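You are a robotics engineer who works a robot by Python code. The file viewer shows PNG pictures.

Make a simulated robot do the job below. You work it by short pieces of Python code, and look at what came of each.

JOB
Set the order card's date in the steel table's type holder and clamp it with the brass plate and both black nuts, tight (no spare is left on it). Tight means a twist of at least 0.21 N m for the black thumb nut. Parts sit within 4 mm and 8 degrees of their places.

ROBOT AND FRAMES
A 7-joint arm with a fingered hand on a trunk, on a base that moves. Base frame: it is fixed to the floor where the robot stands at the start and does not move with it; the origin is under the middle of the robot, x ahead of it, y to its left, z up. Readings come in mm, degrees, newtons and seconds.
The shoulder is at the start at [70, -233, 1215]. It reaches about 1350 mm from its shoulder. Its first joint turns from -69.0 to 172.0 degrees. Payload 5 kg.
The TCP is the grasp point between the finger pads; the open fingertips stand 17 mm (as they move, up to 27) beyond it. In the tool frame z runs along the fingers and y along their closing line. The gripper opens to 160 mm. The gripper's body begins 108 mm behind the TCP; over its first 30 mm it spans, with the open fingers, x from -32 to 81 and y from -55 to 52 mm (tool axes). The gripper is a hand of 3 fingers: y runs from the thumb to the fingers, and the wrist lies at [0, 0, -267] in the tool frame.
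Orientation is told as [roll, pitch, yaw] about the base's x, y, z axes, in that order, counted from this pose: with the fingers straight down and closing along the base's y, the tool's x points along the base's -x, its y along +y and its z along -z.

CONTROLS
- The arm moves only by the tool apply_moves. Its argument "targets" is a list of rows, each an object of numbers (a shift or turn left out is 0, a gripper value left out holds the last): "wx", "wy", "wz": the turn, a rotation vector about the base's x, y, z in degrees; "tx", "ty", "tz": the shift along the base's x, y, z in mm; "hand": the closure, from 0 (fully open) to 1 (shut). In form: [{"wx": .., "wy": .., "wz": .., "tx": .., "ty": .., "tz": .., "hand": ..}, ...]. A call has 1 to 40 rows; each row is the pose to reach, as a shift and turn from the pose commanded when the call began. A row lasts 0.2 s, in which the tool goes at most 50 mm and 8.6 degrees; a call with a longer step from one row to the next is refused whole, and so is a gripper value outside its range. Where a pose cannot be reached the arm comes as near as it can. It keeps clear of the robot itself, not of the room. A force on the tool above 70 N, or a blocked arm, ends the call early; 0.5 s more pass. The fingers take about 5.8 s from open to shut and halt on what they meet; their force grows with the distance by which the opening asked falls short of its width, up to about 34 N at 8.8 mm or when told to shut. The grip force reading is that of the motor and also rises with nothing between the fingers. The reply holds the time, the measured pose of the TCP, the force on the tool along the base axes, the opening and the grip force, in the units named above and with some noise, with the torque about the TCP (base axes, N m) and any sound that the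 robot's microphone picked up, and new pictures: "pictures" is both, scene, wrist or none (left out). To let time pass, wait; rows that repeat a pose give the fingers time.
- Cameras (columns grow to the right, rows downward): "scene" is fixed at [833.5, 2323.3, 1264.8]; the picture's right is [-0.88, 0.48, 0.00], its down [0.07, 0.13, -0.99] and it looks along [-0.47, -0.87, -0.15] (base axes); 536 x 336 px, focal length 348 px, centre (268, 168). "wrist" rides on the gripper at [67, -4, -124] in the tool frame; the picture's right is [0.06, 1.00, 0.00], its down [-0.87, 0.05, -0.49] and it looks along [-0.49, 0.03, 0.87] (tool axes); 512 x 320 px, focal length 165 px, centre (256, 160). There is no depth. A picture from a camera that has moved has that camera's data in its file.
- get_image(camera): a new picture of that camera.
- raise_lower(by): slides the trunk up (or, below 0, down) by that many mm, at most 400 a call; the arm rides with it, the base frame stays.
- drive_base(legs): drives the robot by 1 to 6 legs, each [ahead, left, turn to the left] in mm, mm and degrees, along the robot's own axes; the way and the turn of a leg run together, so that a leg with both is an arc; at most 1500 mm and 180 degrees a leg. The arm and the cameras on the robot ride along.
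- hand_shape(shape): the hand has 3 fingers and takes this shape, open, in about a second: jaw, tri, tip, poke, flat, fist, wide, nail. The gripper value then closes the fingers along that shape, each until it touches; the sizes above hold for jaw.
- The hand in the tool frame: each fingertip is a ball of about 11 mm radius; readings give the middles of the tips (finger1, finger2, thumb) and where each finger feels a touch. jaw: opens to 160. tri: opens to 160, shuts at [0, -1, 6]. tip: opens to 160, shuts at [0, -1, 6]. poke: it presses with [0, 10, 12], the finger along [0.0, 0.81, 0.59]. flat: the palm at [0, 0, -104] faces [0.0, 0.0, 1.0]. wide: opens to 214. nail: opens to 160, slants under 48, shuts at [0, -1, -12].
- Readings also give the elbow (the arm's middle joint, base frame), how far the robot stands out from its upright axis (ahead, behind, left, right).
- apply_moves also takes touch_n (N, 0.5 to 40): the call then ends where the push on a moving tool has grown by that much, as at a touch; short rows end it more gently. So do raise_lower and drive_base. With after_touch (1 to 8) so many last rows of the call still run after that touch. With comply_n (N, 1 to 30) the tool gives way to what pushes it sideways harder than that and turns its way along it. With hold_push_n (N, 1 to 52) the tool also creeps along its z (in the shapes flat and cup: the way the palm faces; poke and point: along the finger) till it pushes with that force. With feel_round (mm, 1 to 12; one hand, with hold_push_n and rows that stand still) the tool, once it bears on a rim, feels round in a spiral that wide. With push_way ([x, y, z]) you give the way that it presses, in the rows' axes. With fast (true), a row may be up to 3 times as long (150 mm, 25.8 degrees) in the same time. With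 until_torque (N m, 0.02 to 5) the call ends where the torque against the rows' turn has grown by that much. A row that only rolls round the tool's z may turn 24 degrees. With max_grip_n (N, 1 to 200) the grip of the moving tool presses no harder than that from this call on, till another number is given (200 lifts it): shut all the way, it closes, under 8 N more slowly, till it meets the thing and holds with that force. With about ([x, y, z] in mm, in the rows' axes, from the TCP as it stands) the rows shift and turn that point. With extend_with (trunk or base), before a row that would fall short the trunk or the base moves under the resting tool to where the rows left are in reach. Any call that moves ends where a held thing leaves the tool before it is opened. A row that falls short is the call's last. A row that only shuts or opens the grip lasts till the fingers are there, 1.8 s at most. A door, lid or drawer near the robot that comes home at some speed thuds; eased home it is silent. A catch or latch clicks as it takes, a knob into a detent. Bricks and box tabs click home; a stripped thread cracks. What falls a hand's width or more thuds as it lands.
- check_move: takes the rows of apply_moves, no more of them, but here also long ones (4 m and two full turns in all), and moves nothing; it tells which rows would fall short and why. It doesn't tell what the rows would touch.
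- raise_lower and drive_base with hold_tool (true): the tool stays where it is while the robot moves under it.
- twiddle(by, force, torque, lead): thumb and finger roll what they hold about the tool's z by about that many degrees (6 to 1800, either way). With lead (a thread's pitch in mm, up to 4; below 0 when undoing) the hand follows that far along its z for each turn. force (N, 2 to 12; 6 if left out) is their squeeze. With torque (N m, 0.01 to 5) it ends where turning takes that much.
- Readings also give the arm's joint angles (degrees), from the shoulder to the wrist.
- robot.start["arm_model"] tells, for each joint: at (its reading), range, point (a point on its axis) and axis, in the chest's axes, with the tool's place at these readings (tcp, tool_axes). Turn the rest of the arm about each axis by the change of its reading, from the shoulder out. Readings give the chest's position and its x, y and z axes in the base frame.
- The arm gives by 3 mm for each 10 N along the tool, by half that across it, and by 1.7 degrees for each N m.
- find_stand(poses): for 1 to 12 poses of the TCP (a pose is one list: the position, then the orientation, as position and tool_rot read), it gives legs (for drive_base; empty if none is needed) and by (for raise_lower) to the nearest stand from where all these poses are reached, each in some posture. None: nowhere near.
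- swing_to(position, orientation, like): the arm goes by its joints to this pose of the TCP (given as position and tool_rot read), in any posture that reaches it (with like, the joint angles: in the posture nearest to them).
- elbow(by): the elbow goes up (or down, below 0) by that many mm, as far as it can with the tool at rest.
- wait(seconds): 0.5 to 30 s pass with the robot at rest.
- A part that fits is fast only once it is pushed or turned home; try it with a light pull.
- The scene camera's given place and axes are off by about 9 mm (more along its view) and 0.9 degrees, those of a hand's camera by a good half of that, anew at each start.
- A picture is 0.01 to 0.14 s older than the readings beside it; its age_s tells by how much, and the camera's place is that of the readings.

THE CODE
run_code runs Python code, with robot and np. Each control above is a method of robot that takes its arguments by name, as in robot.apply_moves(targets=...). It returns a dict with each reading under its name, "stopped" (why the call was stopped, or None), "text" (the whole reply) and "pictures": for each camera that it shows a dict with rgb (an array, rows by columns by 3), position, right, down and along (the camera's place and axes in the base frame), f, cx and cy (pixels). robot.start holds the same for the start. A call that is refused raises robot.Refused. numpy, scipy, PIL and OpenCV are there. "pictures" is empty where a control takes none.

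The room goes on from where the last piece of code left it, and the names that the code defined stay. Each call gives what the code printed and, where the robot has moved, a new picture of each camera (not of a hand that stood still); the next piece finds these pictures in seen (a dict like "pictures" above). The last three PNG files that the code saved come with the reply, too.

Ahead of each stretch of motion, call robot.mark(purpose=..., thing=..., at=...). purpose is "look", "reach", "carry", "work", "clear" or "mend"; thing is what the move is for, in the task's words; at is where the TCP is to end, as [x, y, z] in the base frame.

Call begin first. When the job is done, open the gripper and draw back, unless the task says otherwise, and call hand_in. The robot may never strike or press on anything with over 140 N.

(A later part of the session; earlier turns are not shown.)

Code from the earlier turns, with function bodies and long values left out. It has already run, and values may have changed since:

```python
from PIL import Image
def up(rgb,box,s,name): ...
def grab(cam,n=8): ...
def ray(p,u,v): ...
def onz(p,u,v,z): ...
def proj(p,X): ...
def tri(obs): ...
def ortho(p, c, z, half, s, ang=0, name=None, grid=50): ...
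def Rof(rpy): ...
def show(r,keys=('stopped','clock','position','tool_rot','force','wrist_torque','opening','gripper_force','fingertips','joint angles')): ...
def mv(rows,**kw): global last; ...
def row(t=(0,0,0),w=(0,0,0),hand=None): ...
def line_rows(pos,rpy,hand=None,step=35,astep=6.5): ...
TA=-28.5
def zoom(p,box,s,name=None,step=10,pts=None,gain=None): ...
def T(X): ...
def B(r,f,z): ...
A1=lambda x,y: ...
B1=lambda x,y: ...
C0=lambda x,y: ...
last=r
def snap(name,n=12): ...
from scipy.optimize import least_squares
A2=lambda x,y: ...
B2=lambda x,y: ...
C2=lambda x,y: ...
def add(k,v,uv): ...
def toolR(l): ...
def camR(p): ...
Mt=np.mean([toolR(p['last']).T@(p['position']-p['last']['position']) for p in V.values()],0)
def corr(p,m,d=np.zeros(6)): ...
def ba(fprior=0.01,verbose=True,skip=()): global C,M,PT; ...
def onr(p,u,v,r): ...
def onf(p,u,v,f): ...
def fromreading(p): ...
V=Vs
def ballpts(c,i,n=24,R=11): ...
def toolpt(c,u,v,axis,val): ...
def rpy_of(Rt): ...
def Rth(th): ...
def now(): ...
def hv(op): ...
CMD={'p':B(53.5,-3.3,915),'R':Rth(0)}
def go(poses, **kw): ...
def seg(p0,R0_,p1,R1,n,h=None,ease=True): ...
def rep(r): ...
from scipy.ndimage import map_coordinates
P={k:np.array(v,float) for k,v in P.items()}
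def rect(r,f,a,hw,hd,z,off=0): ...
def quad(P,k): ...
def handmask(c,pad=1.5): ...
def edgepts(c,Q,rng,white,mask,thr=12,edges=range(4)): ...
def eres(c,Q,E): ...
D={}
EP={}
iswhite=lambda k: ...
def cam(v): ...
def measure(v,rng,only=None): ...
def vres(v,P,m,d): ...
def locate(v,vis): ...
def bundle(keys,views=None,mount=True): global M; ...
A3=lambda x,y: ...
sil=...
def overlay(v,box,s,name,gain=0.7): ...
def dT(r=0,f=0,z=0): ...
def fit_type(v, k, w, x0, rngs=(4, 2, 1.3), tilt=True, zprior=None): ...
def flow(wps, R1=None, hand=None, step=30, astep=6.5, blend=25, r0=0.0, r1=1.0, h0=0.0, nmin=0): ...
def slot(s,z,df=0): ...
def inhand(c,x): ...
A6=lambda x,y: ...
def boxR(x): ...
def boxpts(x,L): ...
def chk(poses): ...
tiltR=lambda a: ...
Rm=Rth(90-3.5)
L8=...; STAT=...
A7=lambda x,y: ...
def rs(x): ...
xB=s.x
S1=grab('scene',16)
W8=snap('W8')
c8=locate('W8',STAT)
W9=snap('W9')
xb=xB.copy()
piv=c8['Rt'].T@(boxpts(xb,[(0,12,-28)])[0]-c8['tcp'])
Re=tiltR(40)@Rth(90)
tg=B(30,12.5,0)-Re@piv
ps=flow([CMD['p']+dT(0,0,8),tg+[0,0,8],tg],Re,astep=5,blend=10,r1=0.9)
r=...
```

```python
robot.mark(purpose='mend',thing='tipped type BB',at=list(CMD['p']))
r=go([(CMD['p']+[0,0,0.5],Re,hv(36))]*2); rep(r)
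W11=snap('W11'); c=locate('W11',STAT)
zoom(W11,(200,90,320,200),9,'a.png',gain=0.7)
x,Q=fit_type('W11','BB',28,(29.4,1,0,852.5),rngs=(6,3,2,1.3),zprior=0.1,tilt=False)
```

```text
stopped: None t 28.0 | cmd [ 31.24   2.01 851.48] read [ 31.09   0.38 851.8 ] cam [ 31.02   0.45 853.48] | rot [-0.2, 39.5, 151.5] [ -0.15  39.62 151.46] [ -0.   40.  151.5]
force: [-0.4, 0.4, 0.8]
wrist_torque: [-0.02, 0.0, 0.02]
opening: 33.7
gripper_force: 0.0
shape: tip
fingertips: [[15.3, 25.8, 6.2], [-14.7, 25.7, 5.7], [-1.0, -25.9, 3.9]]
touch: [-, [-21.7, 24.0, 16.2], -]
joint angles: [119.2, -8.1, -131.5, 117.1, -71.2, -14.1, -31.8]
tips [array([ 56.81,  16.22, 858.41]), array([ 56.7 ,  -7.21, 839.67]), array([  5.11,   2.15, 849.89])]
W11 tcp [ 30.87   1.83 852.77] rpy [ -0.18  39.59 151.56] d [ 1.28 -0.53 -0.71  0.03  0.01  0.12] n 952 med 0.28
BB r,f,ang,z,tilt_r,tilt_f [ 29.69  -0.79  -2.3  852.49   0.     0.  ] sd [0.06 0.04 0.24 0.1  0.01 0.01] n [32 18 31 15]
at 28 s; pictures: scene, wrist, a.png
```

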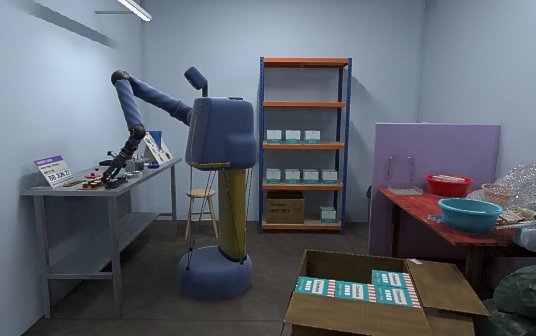

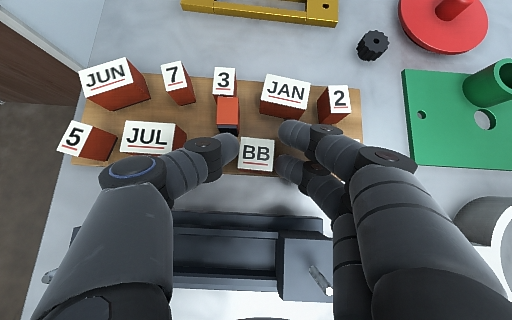

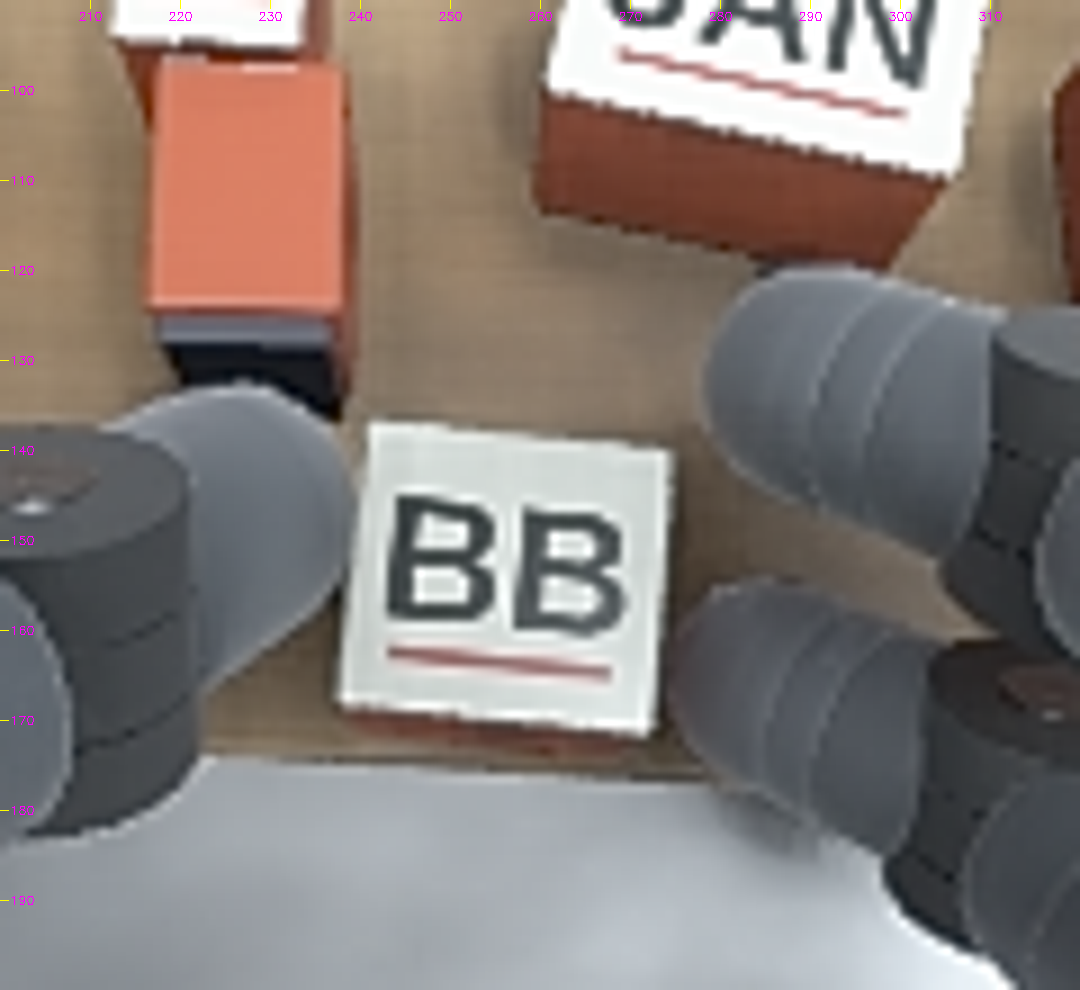

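```python
xBB=x.copy()
TOUCH=[('W11',np.array([-21.7,24,16.2]),lambda Q:Q['zt'][0]-28,0.5)]
def bundle(keys,views=None,mount=True):
    global M
    views=views or list(EP); M0=M.copy()
    def un(x):
        Q=dict(P); i=7+6*len(views)
        for k in keys: Q[k]=x[i:i+len(P[k])]; i+=len(P[k])
        return (x[:7] if mount else M0),x[7:7+6*len(views)].reshape(-1,6),Q
    x0=np.concatenate([M]+[D[v] for v in views]+[P[k] for k in keys])
    def res(x):
        m,d,Q=un(x); s=[]
        for v,i,pts in sil:
            c=corr(V[v],m); ctr=c['tcp']+c['Rt']@np.array(c['last']['fingertips'][i])
            for q in pts:
                o,dd=ray(c,*q); s.append((np.linalg.norm(np.cross(ctr-o,dd))-(11.5 if i==2 else 10.5))/1.0)
        for v,t,fz,sd in TOUCH:
            if v in views:
                c=corr(V[v],m,d[views.index(v)]); s+=[((c['tcp']+c['Rt']@t)[2]-fz(Q))/sd/2]*4
        return np.concatenate([vres(v,Q,m,d[i]) for i,v in enumerate(views)]+[s,m[:3]/4,m[3:6]/0.5,[m[6]/0.7],(x-x0)/30])
    s=least_squares(res,x0,loss='soft_l1',max_nfev=15); M,d,Q=un(s.x); P.update(Q)
    for i,v in enumerate(views): D[v]=d[i]
    print('M',M); print({k:np.round(P[k],2).tolist() for k in keys})
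bundle(list(P))
c=cam('W11'); print('touch z',(c['tcp']+c['Rt']@TOUCH[0][1])[2])
x,Q=fit_type('W11','BB',28,(29.7,-0.8,-2.3,P['zt'][0]),zprior=0.1,tilt=False)
Rg=Rth(x[2]); hov=B(x[0],x[1]-1.5,878)
robot.mark(purpose='reach',thing='type BB',at=list(B(x[0],x[1],851)))
p0=CMD['p'].copy(); p1=p0+[0,0,36]
ps=seg(p0,Re,p1,Re,4)+seg(p1,Re,hov+[0,0,4],Rg,16)+[(hov,Rg,None)]
if chk(ps):
    r=go(ps); rep(r)
    W12=snap('W12'); c=locate('W12',STAT)
    x,Q=fit_type('W12','BB',28,(*x[:3],P['zt'][0]),zprior=0.1,tilt=False)
    print([T(c['tcp']+c['Rt']@np.array(t)) for t in last['fingertips']])
```

```text
M [-6.12 -0.67  4.    0.02 -0.26 -0.03  0.21]
{'zt': [853.43], 'H': [-2.28, -81.9, -0.31], 'zp': [859.46], 'hd': [55.2, 90.63, 19.73], 'board': [-1.69, 33.82, -0.28, 141.11, 50.41], 'bias': [-0.01], 'zb': [824.07], 'BB': [53.46, 6.44, -0.29], '2': [3.9, 7.56, 2.92], '7': [-44.67, 63.0, 19.56], 'JUN': [-100.64, 57.5, 25.38], 'JAN': [52.92, 55.7, -9.08], '3': [-1.52, 61.51, 0.92], 'JUL': [-57.3, 6.95, -0.28], '5': [-113.28, 2.68, -13.02], '2b': [100.01, 51.9, 5.01], '4': [102.81, 7.53, 88.51]}
touch z 826.486386915951
BB r,f,ang,z,tilt_r,tilt_f [ 30.03  -1.31  -2.33 853.4    0.     0.  ] sd [0.06 0.04 0.24 0.1  0.01 0.01] n [32 17 31 16]
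every row is in reach
fingertips at the last pose, as now bent (base frame): [[673.0, 26.0, 874.0], [688.0, 52.0, 875.0], [725.0, 12.0, 876.0]]
stopped: None t 32.6 | cmd [ 30.03  -2.81 878.  ] read [ 29.58  -3.97 878.2 ] cam [ 30.42  -3.94 879.23] | rot [0.1, -0.2, 59.2] [ 0.07 -0.21 59.08] [ 0.    0.   59.17]
force: [0.4, -0.5, -0.4]
wrist_torque: [0.0, -0.02, -0.01]
opening: 36.4
gripper_force: 0.1
shape: tip
fingertips: [[14.6, 27.8, 6.7], [-15.7, 29.0, 6.5], [-0.6, -30.0, 4.8]]
joint angles: [110.8, 16.5, -114.7, 106.6, -66.6, 13.6, 29.6]
tips [array([ 43.81, -32.34, 872.51]), array([ 13.49, -32.26, 872.82]), array([ 31.07,  26.06, 874.4 ])]
W12 tcp [ 29.72  -3.89 879.51] rpy [ 0.07 -0.1  59.1 ] d [ 0.37  0.59  0.28 -0.09  0.05  0.02] n 959 med 0.24
BB r,f,ang,z,tilt_r,tilt_f [ 30.07  -1.24  -1.85 853.43  -0.     0.  ] sd [0.07 0.05 0.31 0.1  0.01 0.01] n [ 7 26 25 23]
[array([ 43.13, -32.29, 872.82]), array([ 12.81, -32.22, 873.07]), array([ 30.37,  26.1 , 874.68])]
at 33 s; pictures: scene, wrist
```

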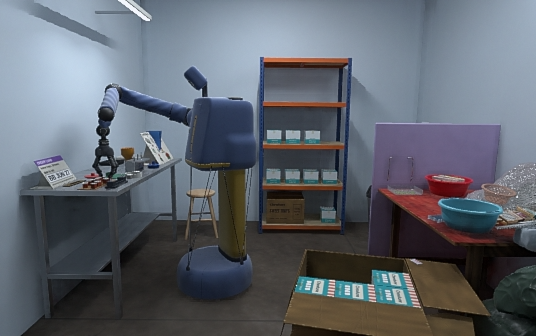

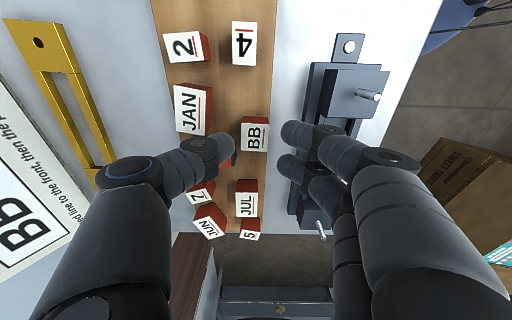

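```python
def aim(c,target):  # commanded position that puts the seen TCP on target
    return CMD['p']+np.array(target)-c['tcp']
tg=aim(c,B(30.3,-1.8,850.5))
robot.mark(purpose='reach',thing='type BB',at=list(tg))
r=go(flow([tg],step=12)+[(tg,Rg,hv(16))],max_grip_n=7); rep(r)
W13=snap('W13'); c=locate('W13',STAT)
x,Q=fit_type('W13','BB',28,(*x[:3],P['zt'][0]),zprior=0.1,tilt=False); g,gR=inhand(c,x); print(g)
if all(t is not None and t!='-' for t in r.get('touch',[None])):
    Rp=Rth(P['H'][2]); hov=aim(c,slot(-27.5,878)-Rp@g)
    robot.mark(purpose='carry',thing='type BB',at=list(hov-[0,0,16]))
    r=go(flow([CMD['p']+[0,0,38],hov+[0,0,12],hov],Rp,step=20,blend=14,r0=0.25)); rep(r)
    W14=snap('W14'); c=locate('W14',STAT); x0=T(c['tcp']+c['Rt']@g); print('pred',x0,'slot',T(slot(-27.5,0)))
    Image.fromarray(np.hstack([zoom(w,(220,70,300,200),8,gain=0.7) for w in(W13,W14)])).save('a.png')
    x,Q=fit_type('W14','BB',28,(x0[0],x0[1],-0.3,x0[2]),zprior=0.3,tilt=False)
else: print(r.get('touch'))
```

```text
stopped: None t 34.8 | cmd [ 30.61  -0.72 848.99] read [ 29.92  -2.3  851.7 ] cam [ 30.55  -1.64 850.82] | rot [0.0, -0.2, 59.3] [-0.   -0.2  59.24] [ 0.    0.   59.17]
force: [0.1, 0.5, 0.4]
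wrist_torque: [0.0, 0.02, 0.0]
opening: 22.4
gripper_force: 7.0
shape: tip
fingertips: [[14.8, 21.0, 5.7], [-14.8, 20.7, 7.1], [-0.1, -24.0, 5.0]]
touch: [[14.3, 12.1, 5.7], [-14.2, 12.3, 6.1], [0.0, -13.7, 4.7]]
joint angles: [108.6, 16.3, -115.6, 106.1, -65.8, 11.4, 29.1]
tips [array([ 44.49, -23.21, 845.06]), array([ 14.92, -21.74, 843.77]), array([ 31.38,  22.35, 845.82])]
W13 tcp [ 30.3   -1.63 850.43] rpy [ 0.02 -0.13 59.16] d [ 0.12  0.21 -0.39 -0.04  0.06 -0.07] n 965 med 0.29
BB r,f,ang,z,tilt_r,tilt_f [ 30.01  -0.78  -2.9  853.47   0.     0.  ] sd [0.07 0.06 0.3  0.11 0.01 0.01] n [ 7 28 11 26]
[-0.34 -0.84 -3.04]
stopped: None t 37.3 | cmd [-29.14 -81.68 873.52] read [-30.01 -82.63 876.3 ] cam [-29.23 -83.84 876.22] | rot [0.1, -0.3, 61.3] [ 0.15 -0.45 61.23] [ 0.    0.   61.19]
force: [0.2, -0.1, -0.2]
wrist_torque: [0.02, -0.02, -0.01]
opening: 22.4
gripper_force: 6.9
shape: tip
fingertips: [[14.8, 21.0, 5.7], [-15.5, 19.3, 7.7], [-0.1, -24.0, 5.0]]
touch: [[14.2, 12.0, 5.9], [-14.5, 11.8, 6.7], [0.2, -13.6, 5.6]]
joint angles: [109.5, 8.7, -111.7, 106.2, -66.7, 13.0, 35.4]
tips [array([ -14.57, -104.93,  870.46]), array([ -44.88, -103.09,  868.69]), array([-29.26, -59.86, 871.16])]
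W14 tcp [-29.62 -83.48 876.11] rpy [ 0.31 -0.31 61.22] d [ 0.51  0.17 -0.11 -0.04  0.21 -0.01] n 526 med 0.34
pred [-29.94 -82.62 879.15] slot [-29.78 -81.75   0.  ]
BB r,f,ang,z,tilt_r,tilt_f [-29.76 -82.55  -0.89 879.54   0.     0.  ] sd [0.15 0.06 0.31 0.29 0.01 0.01] n [ 8 29 11 24]
at 37 s; pictures: scene, wrist, a.png
```

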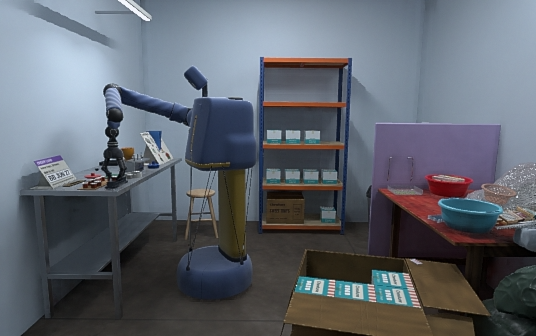

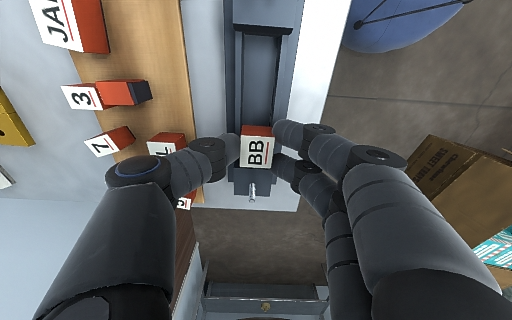

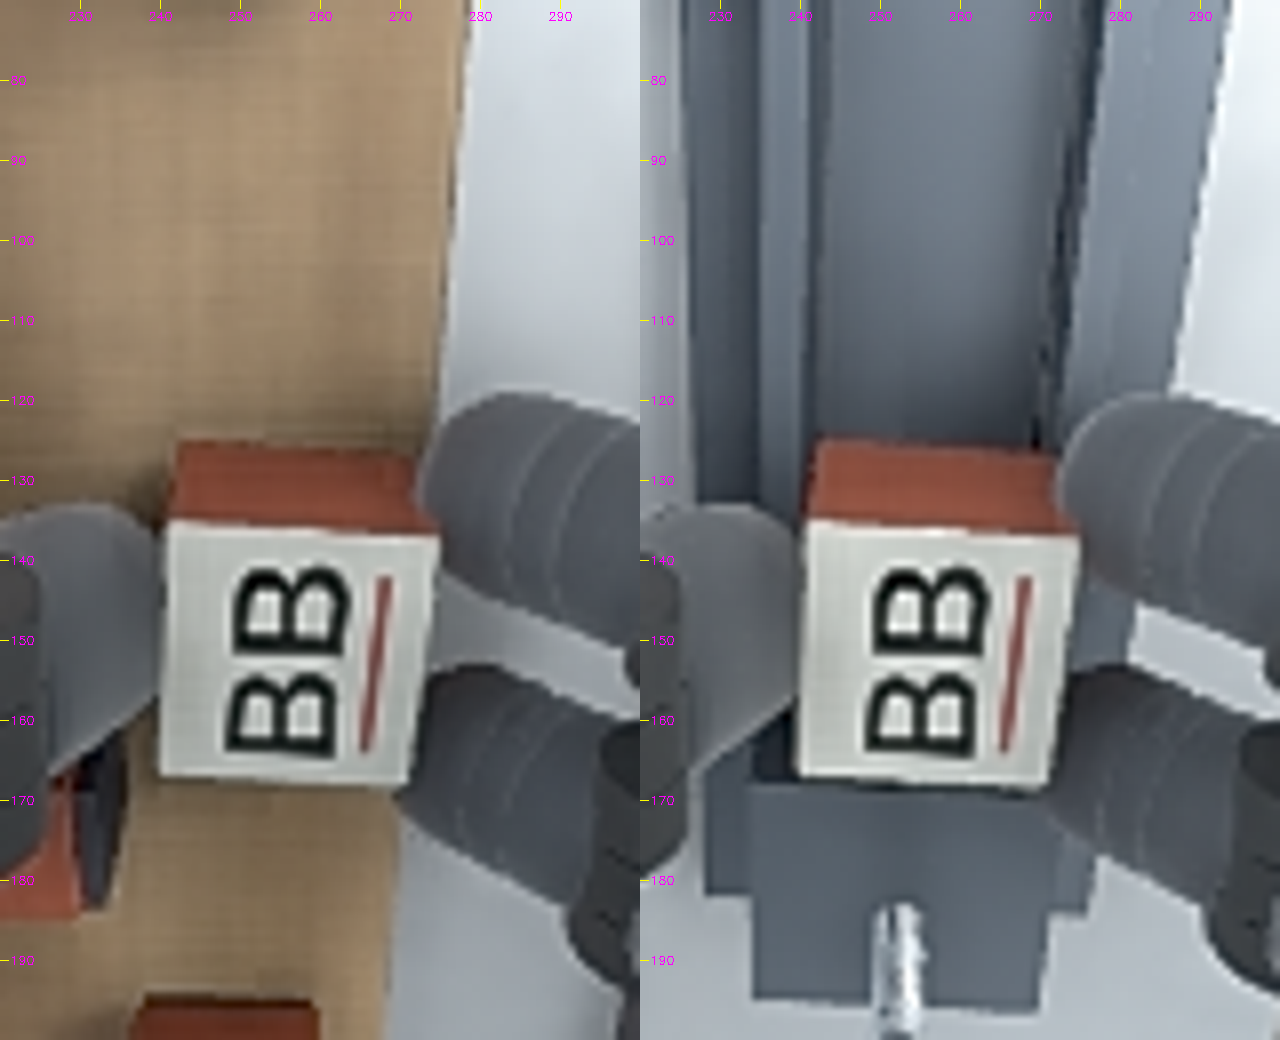

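```python
im=ortho(c,slot(10,0),842.5,(60,35),12,TA+P['H'][2],'a.png',grid=5)
def profile(c,s0,s1,z):
    fs=np.arange(-35,35,0.1); X=np.array([[slot(s,z,f) for f in fs] for s in np.linspace(s0,s1,30)]); uv=proj(c,X)-.5
    pr=map_coordinates(c['flt'].mean(2),[uv[...,1],uv[...,0]],order=1).mean(0); d=pr[6:]-pr[:-6]
    from scipy.signal import find_peaks
    i,_=find_peaks(np.abs(d),height=3,distance=6); print([(round(fs[k+3],1),round(d[k])) for k in i])
profile(c,5,40,842.5); profile(c,5,40,830.5)
```

```text
[(np.float64(-29.1), 5), (np.float64(-27.9), -75), (np.float64(-26.8), 7), (np.float64(-16.4), 5), (np.float64(-15.2), -52), (np.float64(-12.5), 17), (np.float64(-8.9), 5), (np.float64(13.0), -17), (np.float64(15.2), 30), (np.float64(16.3), -3), (np.float64(20.2), -29), (np.float64(21.1), 4), (np.float64(21.9), 4), (np.float64(23.7), 5), (np.float64(27.4), -8), (np.float64(28.4), 37), (np.float64(31.6), 8)]
[(np.float64(-31.7), 5), (np.float64(-30.4), -69), (np.float64(-29.2), 6), (np.float64(-18.0), 5), (np.float64(-16.7), -50), (np.float64(-13.7), 16), (np.float64(-9.9), 5), (np.float64(13.7), -16), (np.float64(16.1), 28), (np.float64(17.2), -3), (np.float64(21.6), -26), (np.float64(22.5), 3), (np.float64(23.3), 3), (np.float64(25.3), 5), (np.float64(29.2), -7), (np.float64(30.3), 35), (np.float64(33.8), 8)]
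at 37 s; pictures: a.png
```

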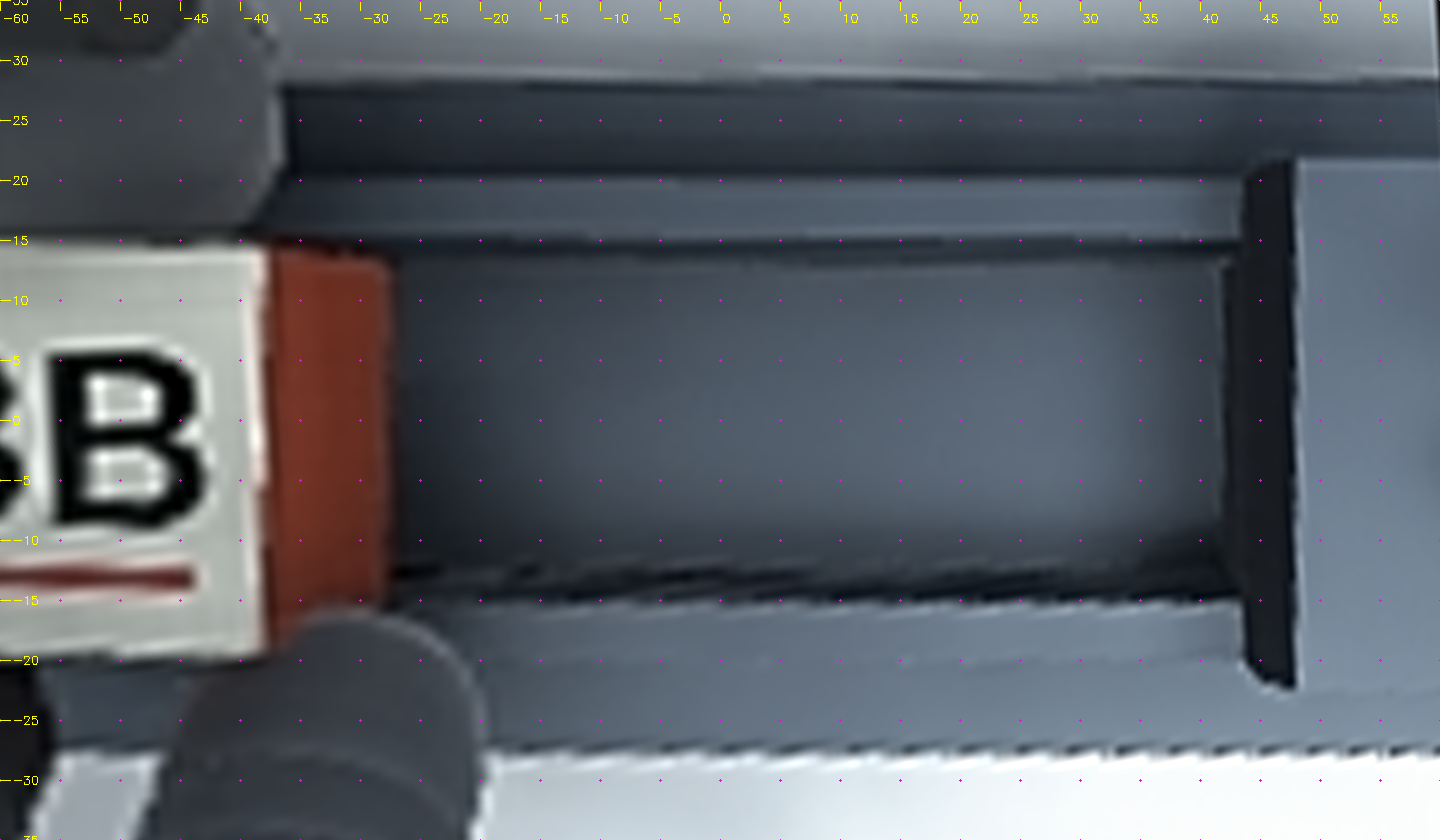

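```python
p1=CMD['p']+dT(0,0.9,-3); tg=CMD['p']+dT(0,0.9,-19)
robot.mark(purpose='carry',thing='type BB',at=list(tg))
r=go([(p1,Rp,None)]+seg(p1,Rp,tg,Rp,8,ease=False),touch_n=2); rep(r)
W15=snap('W15'); c=locate('W15',STAT); x0=T(c['tcp']+c['Rt']@g); print('pred',x0)
x,Q=fit_type('W15','BB',28,(x0[0],x0[1],-0.9,x0[2]),zprior=1,tilt=False)
Image.fromarray(np.hstack([zoom(w,(220,70,300,200),8,gain=0.6) for w in(W14,W15)])).save('a.png')
```

```text
stopped: stopped in row 9: the force on the tool changed by as much as was asked; the commanded pose now lies on the row's line, as far along as the tool got t 39.5 | cmd [-28.33 -81.95 860.1 ] read [-28.33 -81.95 860.1 ] cam [-28.58 -82.4  861.  ] | rot [0.2, -0.3, 61.3] [ 0.15 -0.52 61.24] [ 0.    0.   61.19]
force: [-1.0, 1.2, -0.2]
wrist_torque: [0.04, -0.02, 0.03]
opening: 22.6
gripper_force: 6.6
shape: tip
fingertips: [[14.8, 21.0, 5.7], [-15.4, 20.0, 6.0], [-0.1, -24.0, 5.0]]
touch: [[13.9, 12.1, 6.2], [-14.5, 14.0, 11.3], [-0.1, -14.0, 4.6]]
joint angles: [108.4, 8.6, -112.2, 106.0, -66.3, 11.9, 35.1]
stopped in row 9: the force on the tool changed by as much as was asked; the commanded pose now lies on the row's line, as far along as the tool got
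tips [array([ -13.93, -103.48,  855.22]), array([ -44.12, -102.34,  855.19]), array([-28.62, -58.41, 855.94])]
W15 tcp [-29.44 -82.75 860.19] rpy [ 0.23 -0.42 61.29] d [ 0.1   0.93 -0.81 -0.05  0.11  0.05] n 563 med 0.34
pred [-29.76 -81.9  863.23]
BB r,f,ang,z,tilt_r,tilt_f [-29.43 -81.79  -0.43 864.11   0.     0.  ] sd [0.16 0.06 0.31 0.31 0.01 0.01] n [ 9 29 10 24]
at 40 s; pictures: scene, wrist, a.png
```

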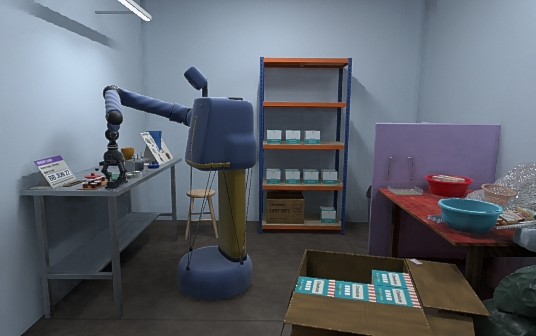

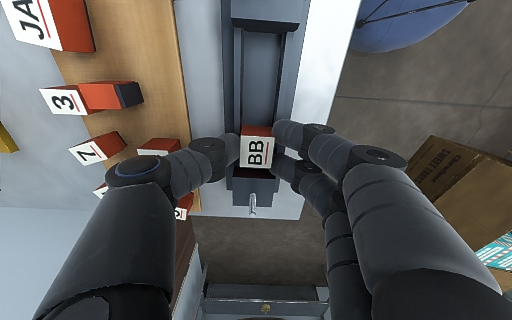

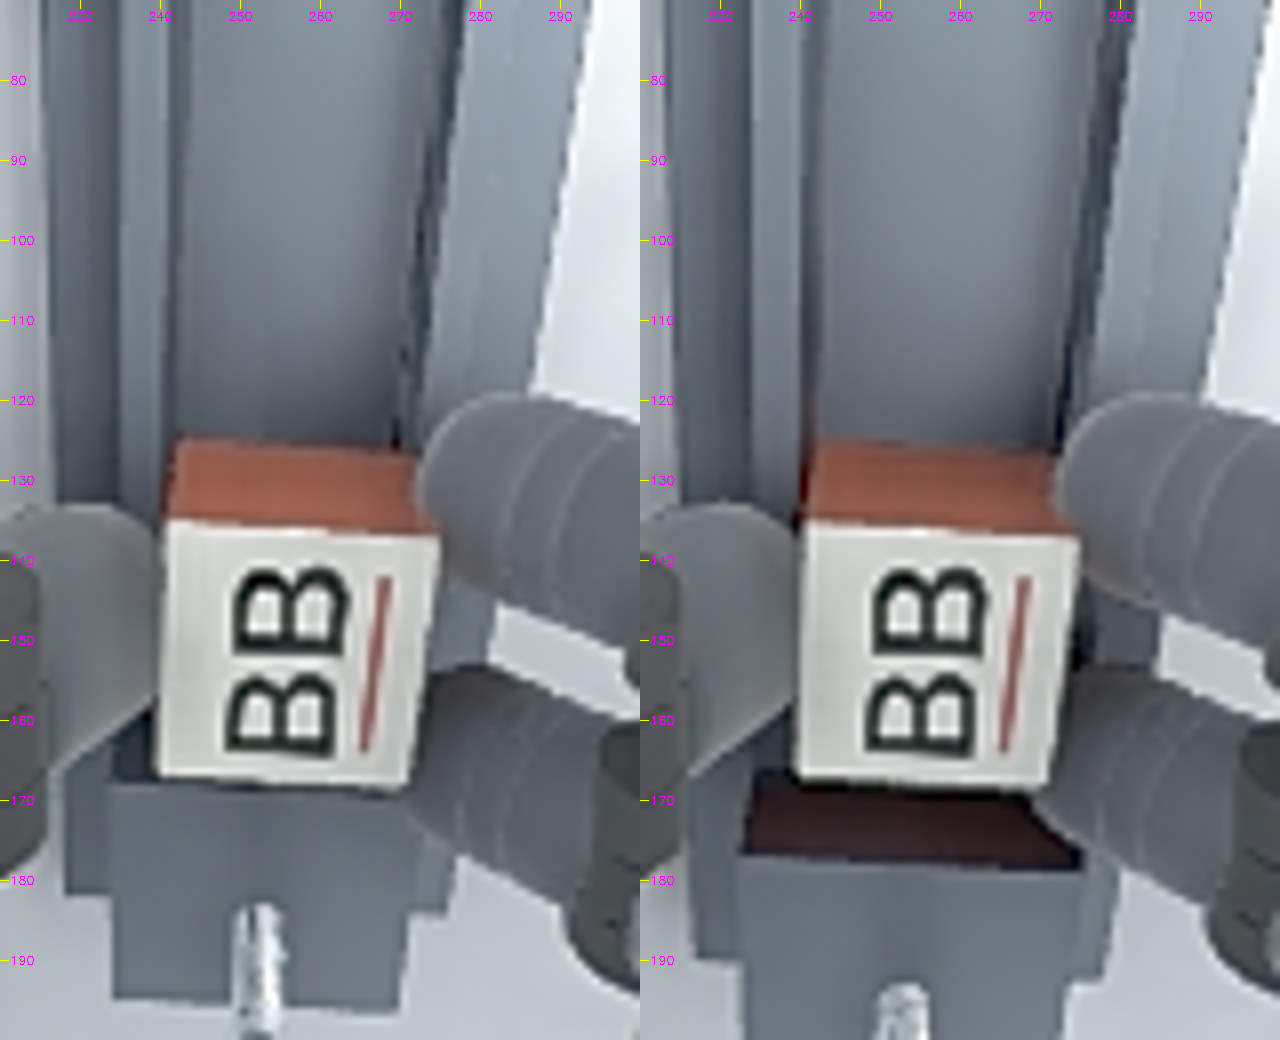

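```python
robot.mark(purpose='clear',thing='type BB',at=list(CMD['p']))
r=go([(CMD['p']+[0,0,0.5],Rp,hv(40))]); rep(r)
W16=snap('W16'); c=locate('W16',STAT)
x,Q=fit_type('W16','BB',28,(x0[0],x0[1],-0.5,859),zprior=3,tilt=True)
Image.fromarray(np.hstack([zoom(w,(220,70,300,200),8,gain=0.6) for w in(W15,W16)])).save('a.png')
```

```text
stopped: None t 40.7 | cmd [-28.33 -81.95 860.6 ] read [-28.93 -81.48 861.9 ] cam [-28.1  -83.34 860.81] | rot [0.1, -0.3, 61.3] [ 0.16 -0.44 61.2 ] [ 0.    0.   61.19]
force: [0.0, -0.6, 0.2]
wrist_torque: [0.01, 0.0, -0.01]
opening: 38.5
gripper_force: 0.0
shape: tip
fingertips: [[14.7, 30.0, 6.6], [-15.7, 31.8, 7.3], [0.0, -31.2, 4.8]]
joint angles: [108.4, 8.6, -112.2, 105.9, -66.3, 11.9, 35.1]
tips [array([ -13.61, -113.44,  854.18]), array([ -44.03, -115.08,  853.72]), array([-27.98, -52.16, 855.92])]
W16 tcp [-30.05 -82.4  861.09] rpy [ 0.13 -0.42 61.28] d [ 1.75  1.26  0.28 -0.03 -0.02  0.08] n 549 med 0.34
BB r,f,ang,z,tilt_r,tilt_f [-30.27 -80.96   0.1  860.19  -0.27  -0.53] sd [0.16 0.04 0.27 0.33 0.84 0.45] n [28 31 28 27]
at 41 s; pictures: scene, wrist, a.png
```

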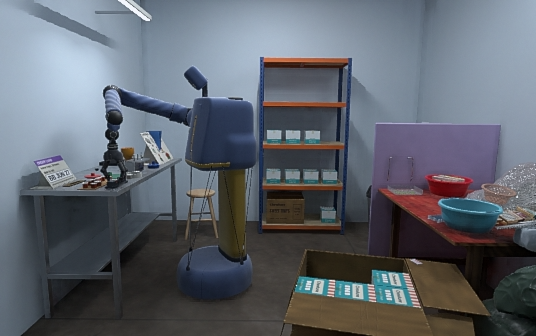

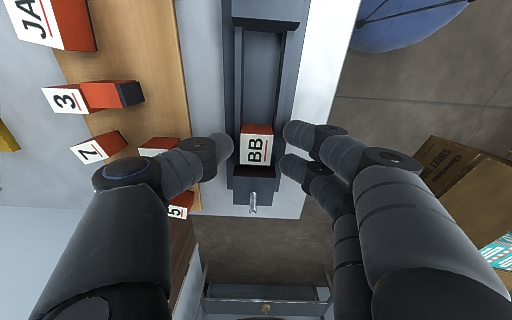

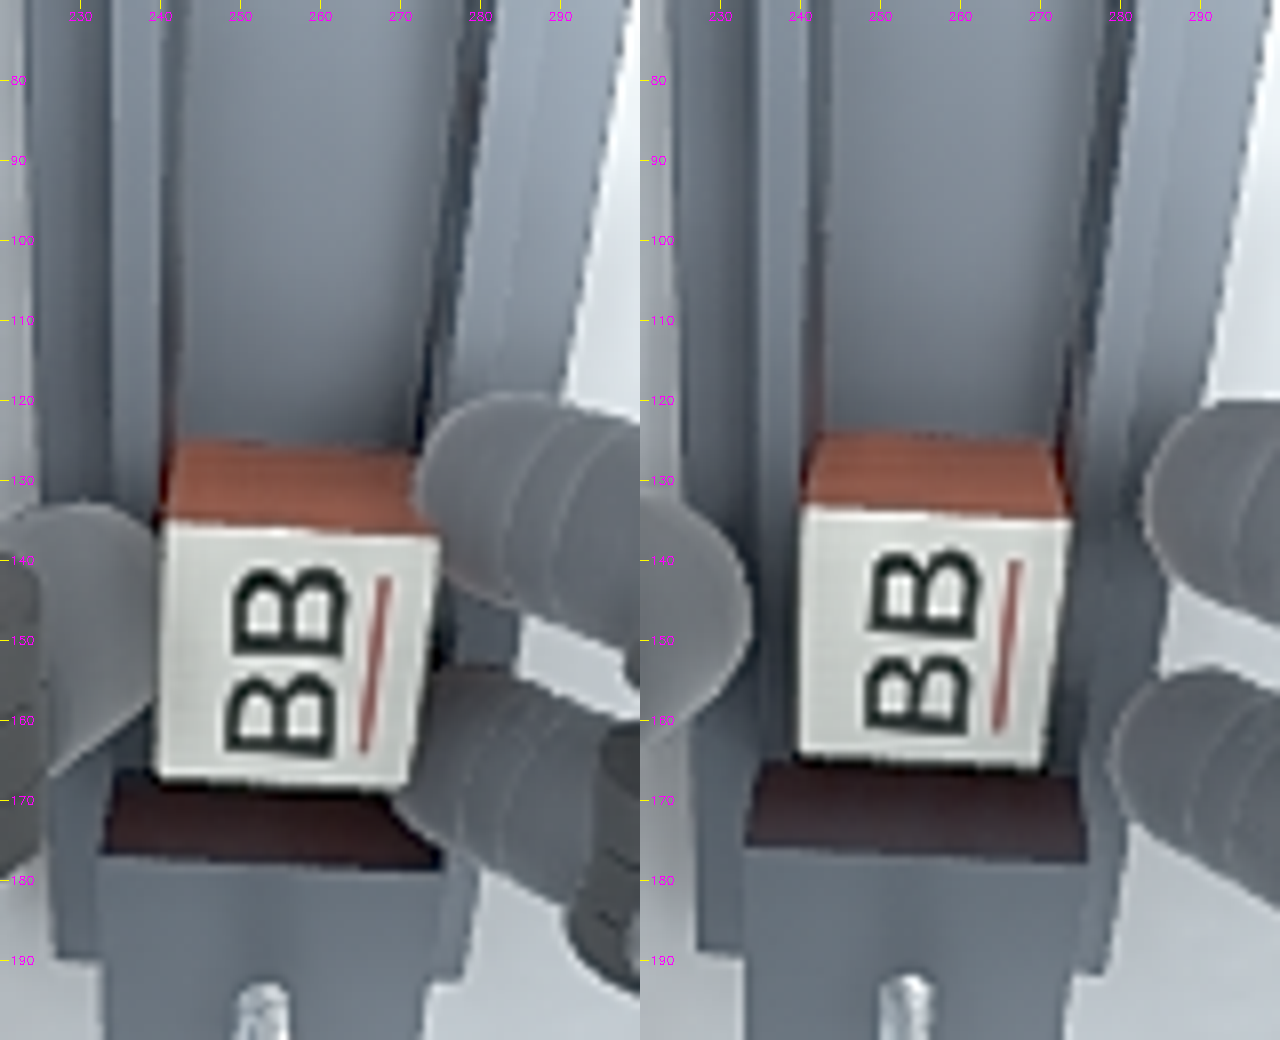

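```python
th=c['Rt']@np.array([0,-31.5,4.8])
w=[aim(c,slot(s,z,df)-th) for s,df,z in[(3,32,860),(3,-0.5,859),(2,-0.5,850)]]
tg=aim(c,slot(-15.5,850,-0.5)-th)
robot.mark(purpose='reach',thing='type BB',at=list(w[-1]))
r=go(flow(w,step=10,blend=8)); rep(r)
robot.mark(purpose='work',thing='type BB',at=list(tg))
r=go(seg(CMD['p'],Rp,tg,Rp,6),touch_n=3); rep(r)
W17=snap('W17'); c=locate('W17',STAT); print(T(c['tcp']+th),T(slot(-15.5,850)))
zoom(W17,(160,70,300,220),7,'a.png',gain=0.6)
ortho(c,slot(-20,0),859.7,(70,35),10,TA+P['H'][2],'b.png',grid=5)
```

```text
stopped: None t 42.8 | cmd [   1.35 -113.45  854.39] read [   0.32 -112.71  854.8 ] cam [   1.03 -112.68  854.53] | rot [0.2, 0.0, 61.2] [ 0.21 -0.03 61.25] [ 0.    0.   61.19]
force: [-0.7, 0.3, 0.4]
wrist_torque: [-0.03, 0.04, -0.01]
opening: 38.5
gripper_force: 0.0
shape: tip
fingertips: [[14.7, 30.0, 6.6], [-15.7, 31.8, 7.3], [0.0, -31.2, 4.8]]
joint angles: [107.9, 9.8, -111.2, 111.6, -67.0, 9.7, 39.3]
tips [array([  15.59, -142.77,  848.04]), array([ -14.81, -144.44,  847.36]), array([  1.16, -81.5 , 849.62])]
stopped: None t 44.4 | cmd [ -16.15 -113.35  854.39] read [ -16.97 -112.31  855.8 ] cam [ -16.07 -112.2   855.59] | rot [0.2, 0.0, 61.2] [ 0.14 -0.08 61.18] [ 0.    0.   61.19]
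force: [-2.1, -1.5, 1.1]
wrist_torque: [-0.01, -0.01, -0.05]
opening: 38.6
gripper_force: 0.1
shape: tip
fingertips: [[14.7, 30.0, 6.6], [-15.7, 31.8, 7.3], [-0.1, -32.4, 4.9]]
touch: [-, -, [-11.6, -34.3, -0.5]]
joint angles: [108.0, 8.1, -111.5, 109.5, -66.6, 10.6, 39.0]
tips [array([  -1.55, -142.29,  849.05]), array([ -31.96, -143.93,  848.39]), array([-16.  , -79.81, 850.62])]
W17 tcp [ -16.8  -113.89  855.35] rpy [ 0.33  0.07 61.18] d [-1.14  1.45 -0.25 -0.05  0.24 -0.  ] n 463 med 0.33
[-16.72 -82.4  850.48] [-17.78 -81.82 850.  ]
at 44 s; pictures: scene, wrist, a.png, b.png
```

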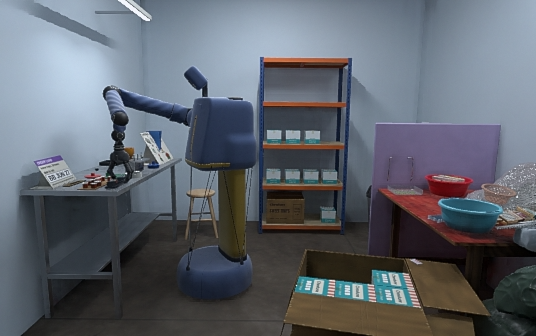

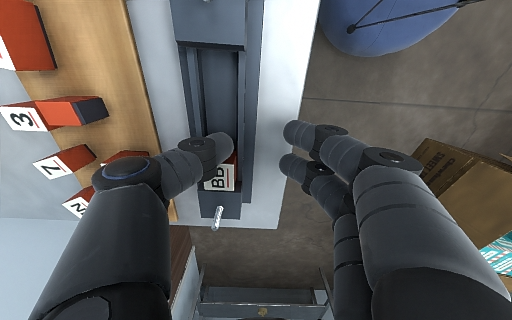

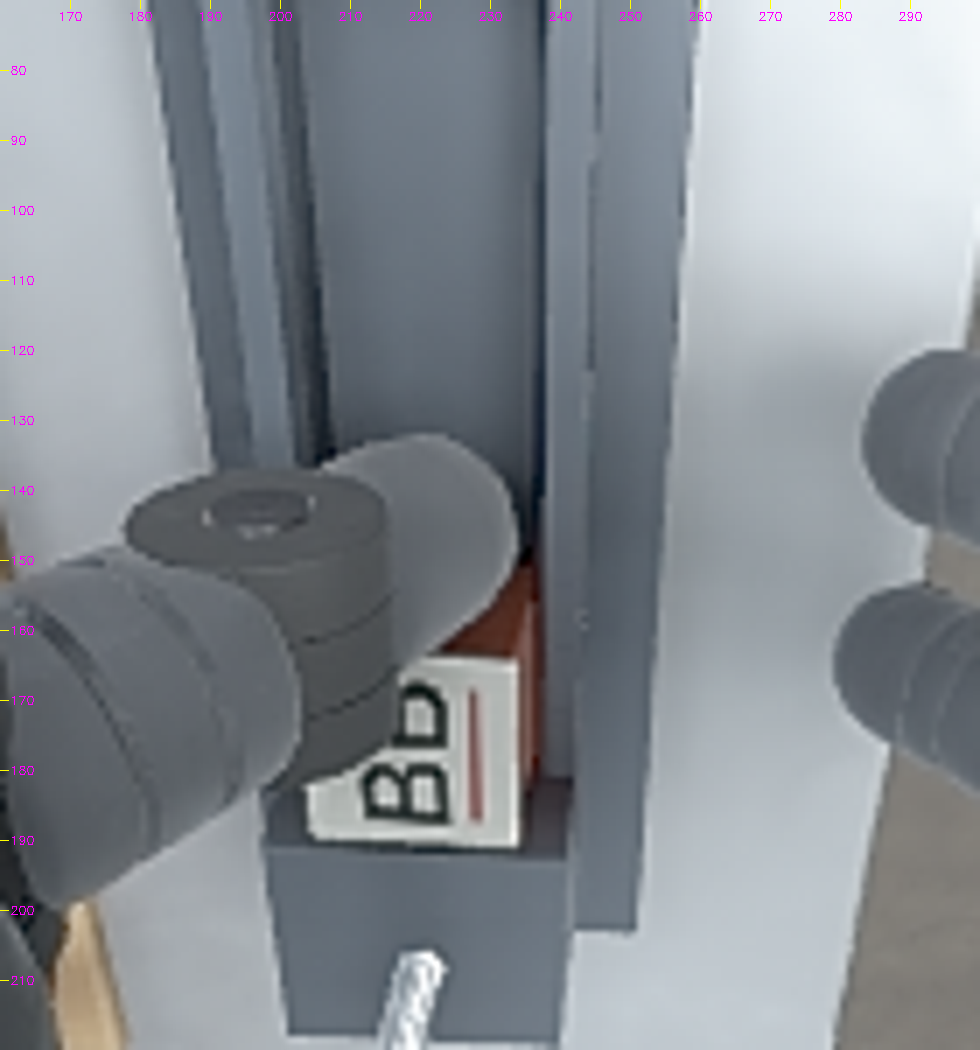

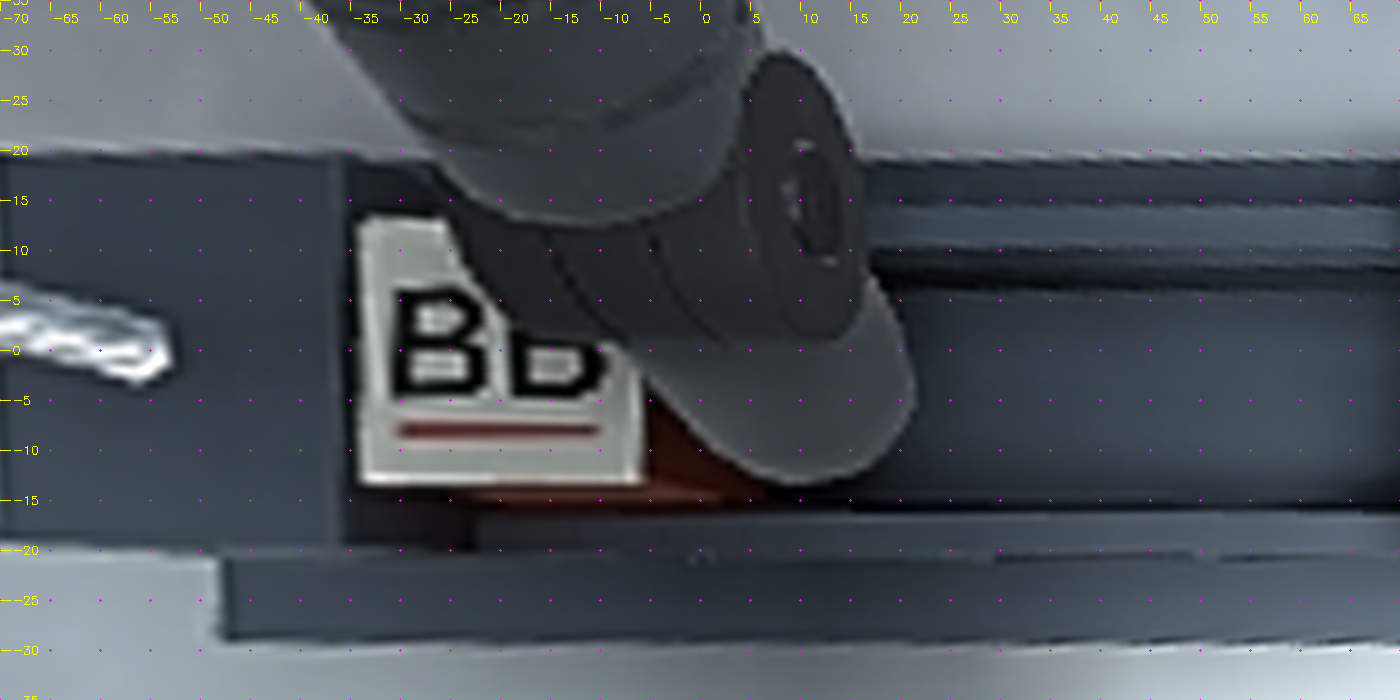

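```python
c7=cam('W7'); c6=cam('W6')
X=np.array([tri([(c6,*A6(*a)),(c7,*A7(*b))])[0] for a,b in [((713,512),(636,338)),((697,698),(446,344))]]); print(T(X))
R2=Rof([0,0,3]).as_matrix()@tiltR(-15)@Rth(90)
f1=R2@np.array([15,23,6.3]); zt=P['zt'][0]
hov=aim(c,B(3.3,39.5,zt-2+11+9)-f1)
robot.mark(purpose='mend',thing='tipped type 2',at=list(hov))
ps=flow([CMD['p']+dT(5,0,6),CMD['p']+dT(5,0,45),hov+[0,0,22],hov],R2,hand=hv(25),blend=18,r0=0.17,r1=0.95,h0=0.2,astep=7)
if chk(ps):
    r=go(ps,max_grip_n=1); rep(r)
    W18=snap('W18'); c=locate('W18',STAT); print([T(c['tcp']+c['Rt']@np.array(t)) for t in last['fingertips']])
    ortho(c,B(0,30,0),zt-2,(60,50),10,TA,'b.png',grid=5)
```

```text
[[ 12.79  23.36 851.71]
 [ -4.85  22.59 850.49]]
every row is in reach
fingertips at the last pose, as now bent (base frame): [[751.0, 22.0, 871.0], [724.0, 33.0, 878.0], [765.0, 84.0, 876.0]]
stopped: None t 48.8 | cmd [-18.34  26.   880.43] read [-19.61  26.68 880.8 ] cam [-19.02  27.29 879.94] | rot [-0.2, -15.1, 154.6] [ -0.26 -15.14 154.8 ] [  0.  -15.  154.5]
force: [-0.2, 0.0, -0.1]
wrist_torque: [-0.04, -0.02, 0.02]
opening: 24.9
gripper_force: 0.0
shape: tip
fingertips: [[15.1, 22.8, 6.5], [-15.1, 23.1, 6.1], [0.2, -24.8, 4.6]]
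joint angles: [113.9, 10.8, -126.1, 91.6, -53.0, 36.7, -72.4]
tips [array([  2.97,  41.43, 869.62]), array([  4.94,  12.45, 877.89]), array([-43.75,  24.89, 875.56])]
W18 tcp [-20.07  26.74 880.45] rpy [ -0.35 -15.17 154.75] d [ 0.02  1.19  0.51  0.09 -0.   -0.07] n 865 med 0.26
[array([  1.92,  40.85, 870.09]), array([  3.87,  11.87, 878.38]), array([-44.8 ,  24.36, 876.1 ])]
at 49 s; pictures: scene, wrist, b.png
```

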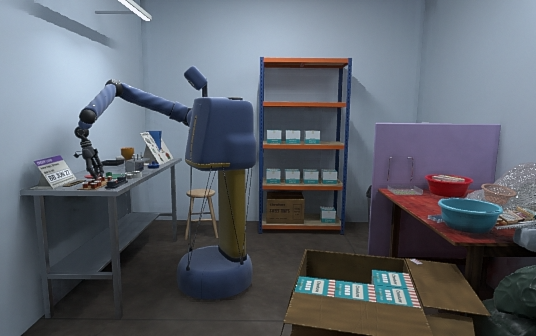

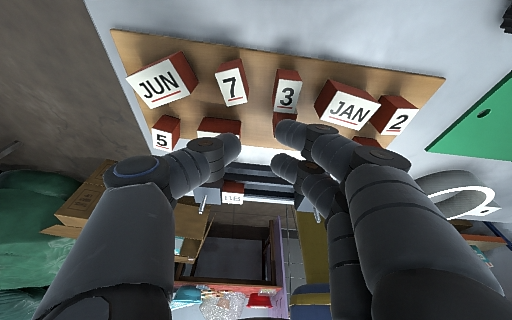

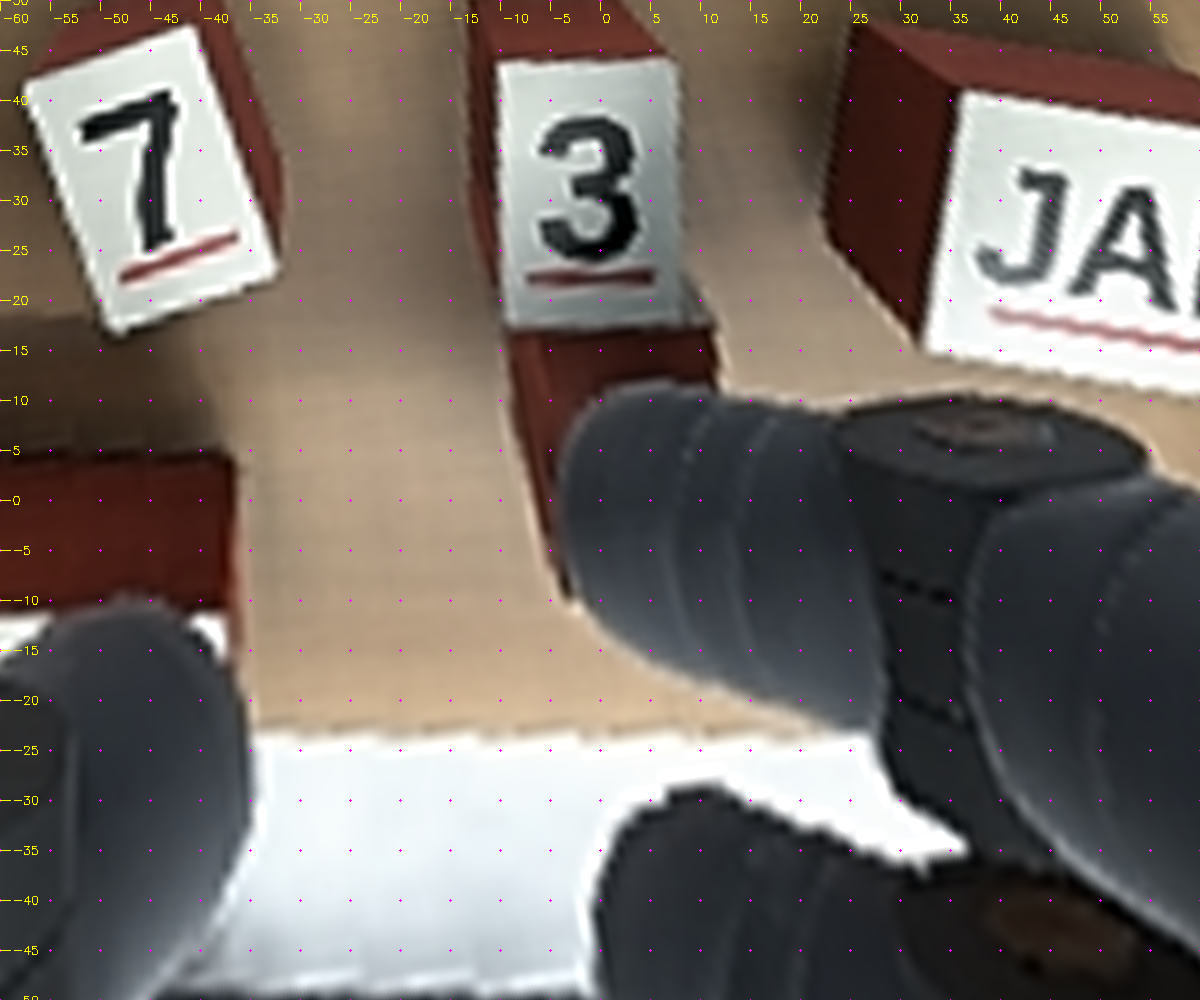

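```python
p0=CMD['p'].copy()
robot.mark(purpose='mend',thing='tipped type 2',at=list(p0+dT(6,-28,-8)))
r=go([(p0+dT(1.4,-1.6,z),R2,None) for z in(-3,-5,-6,-7,-7.7,-8.3)],touch_n=1.5); rep(r)
W19=snap('W19'); c=locate('W19',STAT); print([T(c['tcp']+c['Rt']@np.array(t)) for t in last['fingertips']])
print(r.get('touch'))
```

```text
stopped: stopped in row 5: the force on the tool changed by as much as was asked; the commanded pose now lies on the row's line, as far along as the tool got t 50.2 | cmd [-16.34  25.49 876.  ] read [-16.34  25.49 876.  ] cam [-16.63  26.46 874.69] | rot [-0.2, -15.0, 154.6] [ -0.14 -15.04 154.67] [  0.  -15.  154.5]
force: [0.0, 0.1, 0.4]
wrist_torque: [-0.03, -0.02, -0.01]
opening: 24.9
gripper_force: 0.0
shape: tip
fingertips: [[15.1, 22.8, 6.5], [-15.1, 23.1, 6.1], [0.2, -24.8, 4.6]]
touch: [[21.4, 20.7, 18.6], -, -]
joint angles: [113.6, 10.9, -126.1, 91.9, -52.9, 36.2, -72.3]
stopped in row 5: the force on the tool changed by as much as was asked; the commanded pose now lies on the row's line, as far along as the tool got
tips [array([  5.41,  40.58, 864.44]), array([  7.31,  11.58, 872.66]), array([-41.35,  24.11, 870.26])]
W19 tcp [-17.87  25.84 874.78] rpy [ -0.3  -15.09 154.69] d [ 0.05  1.38  0.09  0.15 -0.02 -0.02] n 872 med 0.24
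[array([  4.15,  39.95, 864.46]), array([  6.06,  10.95, 872.7 ]), array([-42.6 ,  23.49, 870.41])]
[[21.4, 20.7, 18.6], None, None]
at 50 s; pictures: scene, wrist
```

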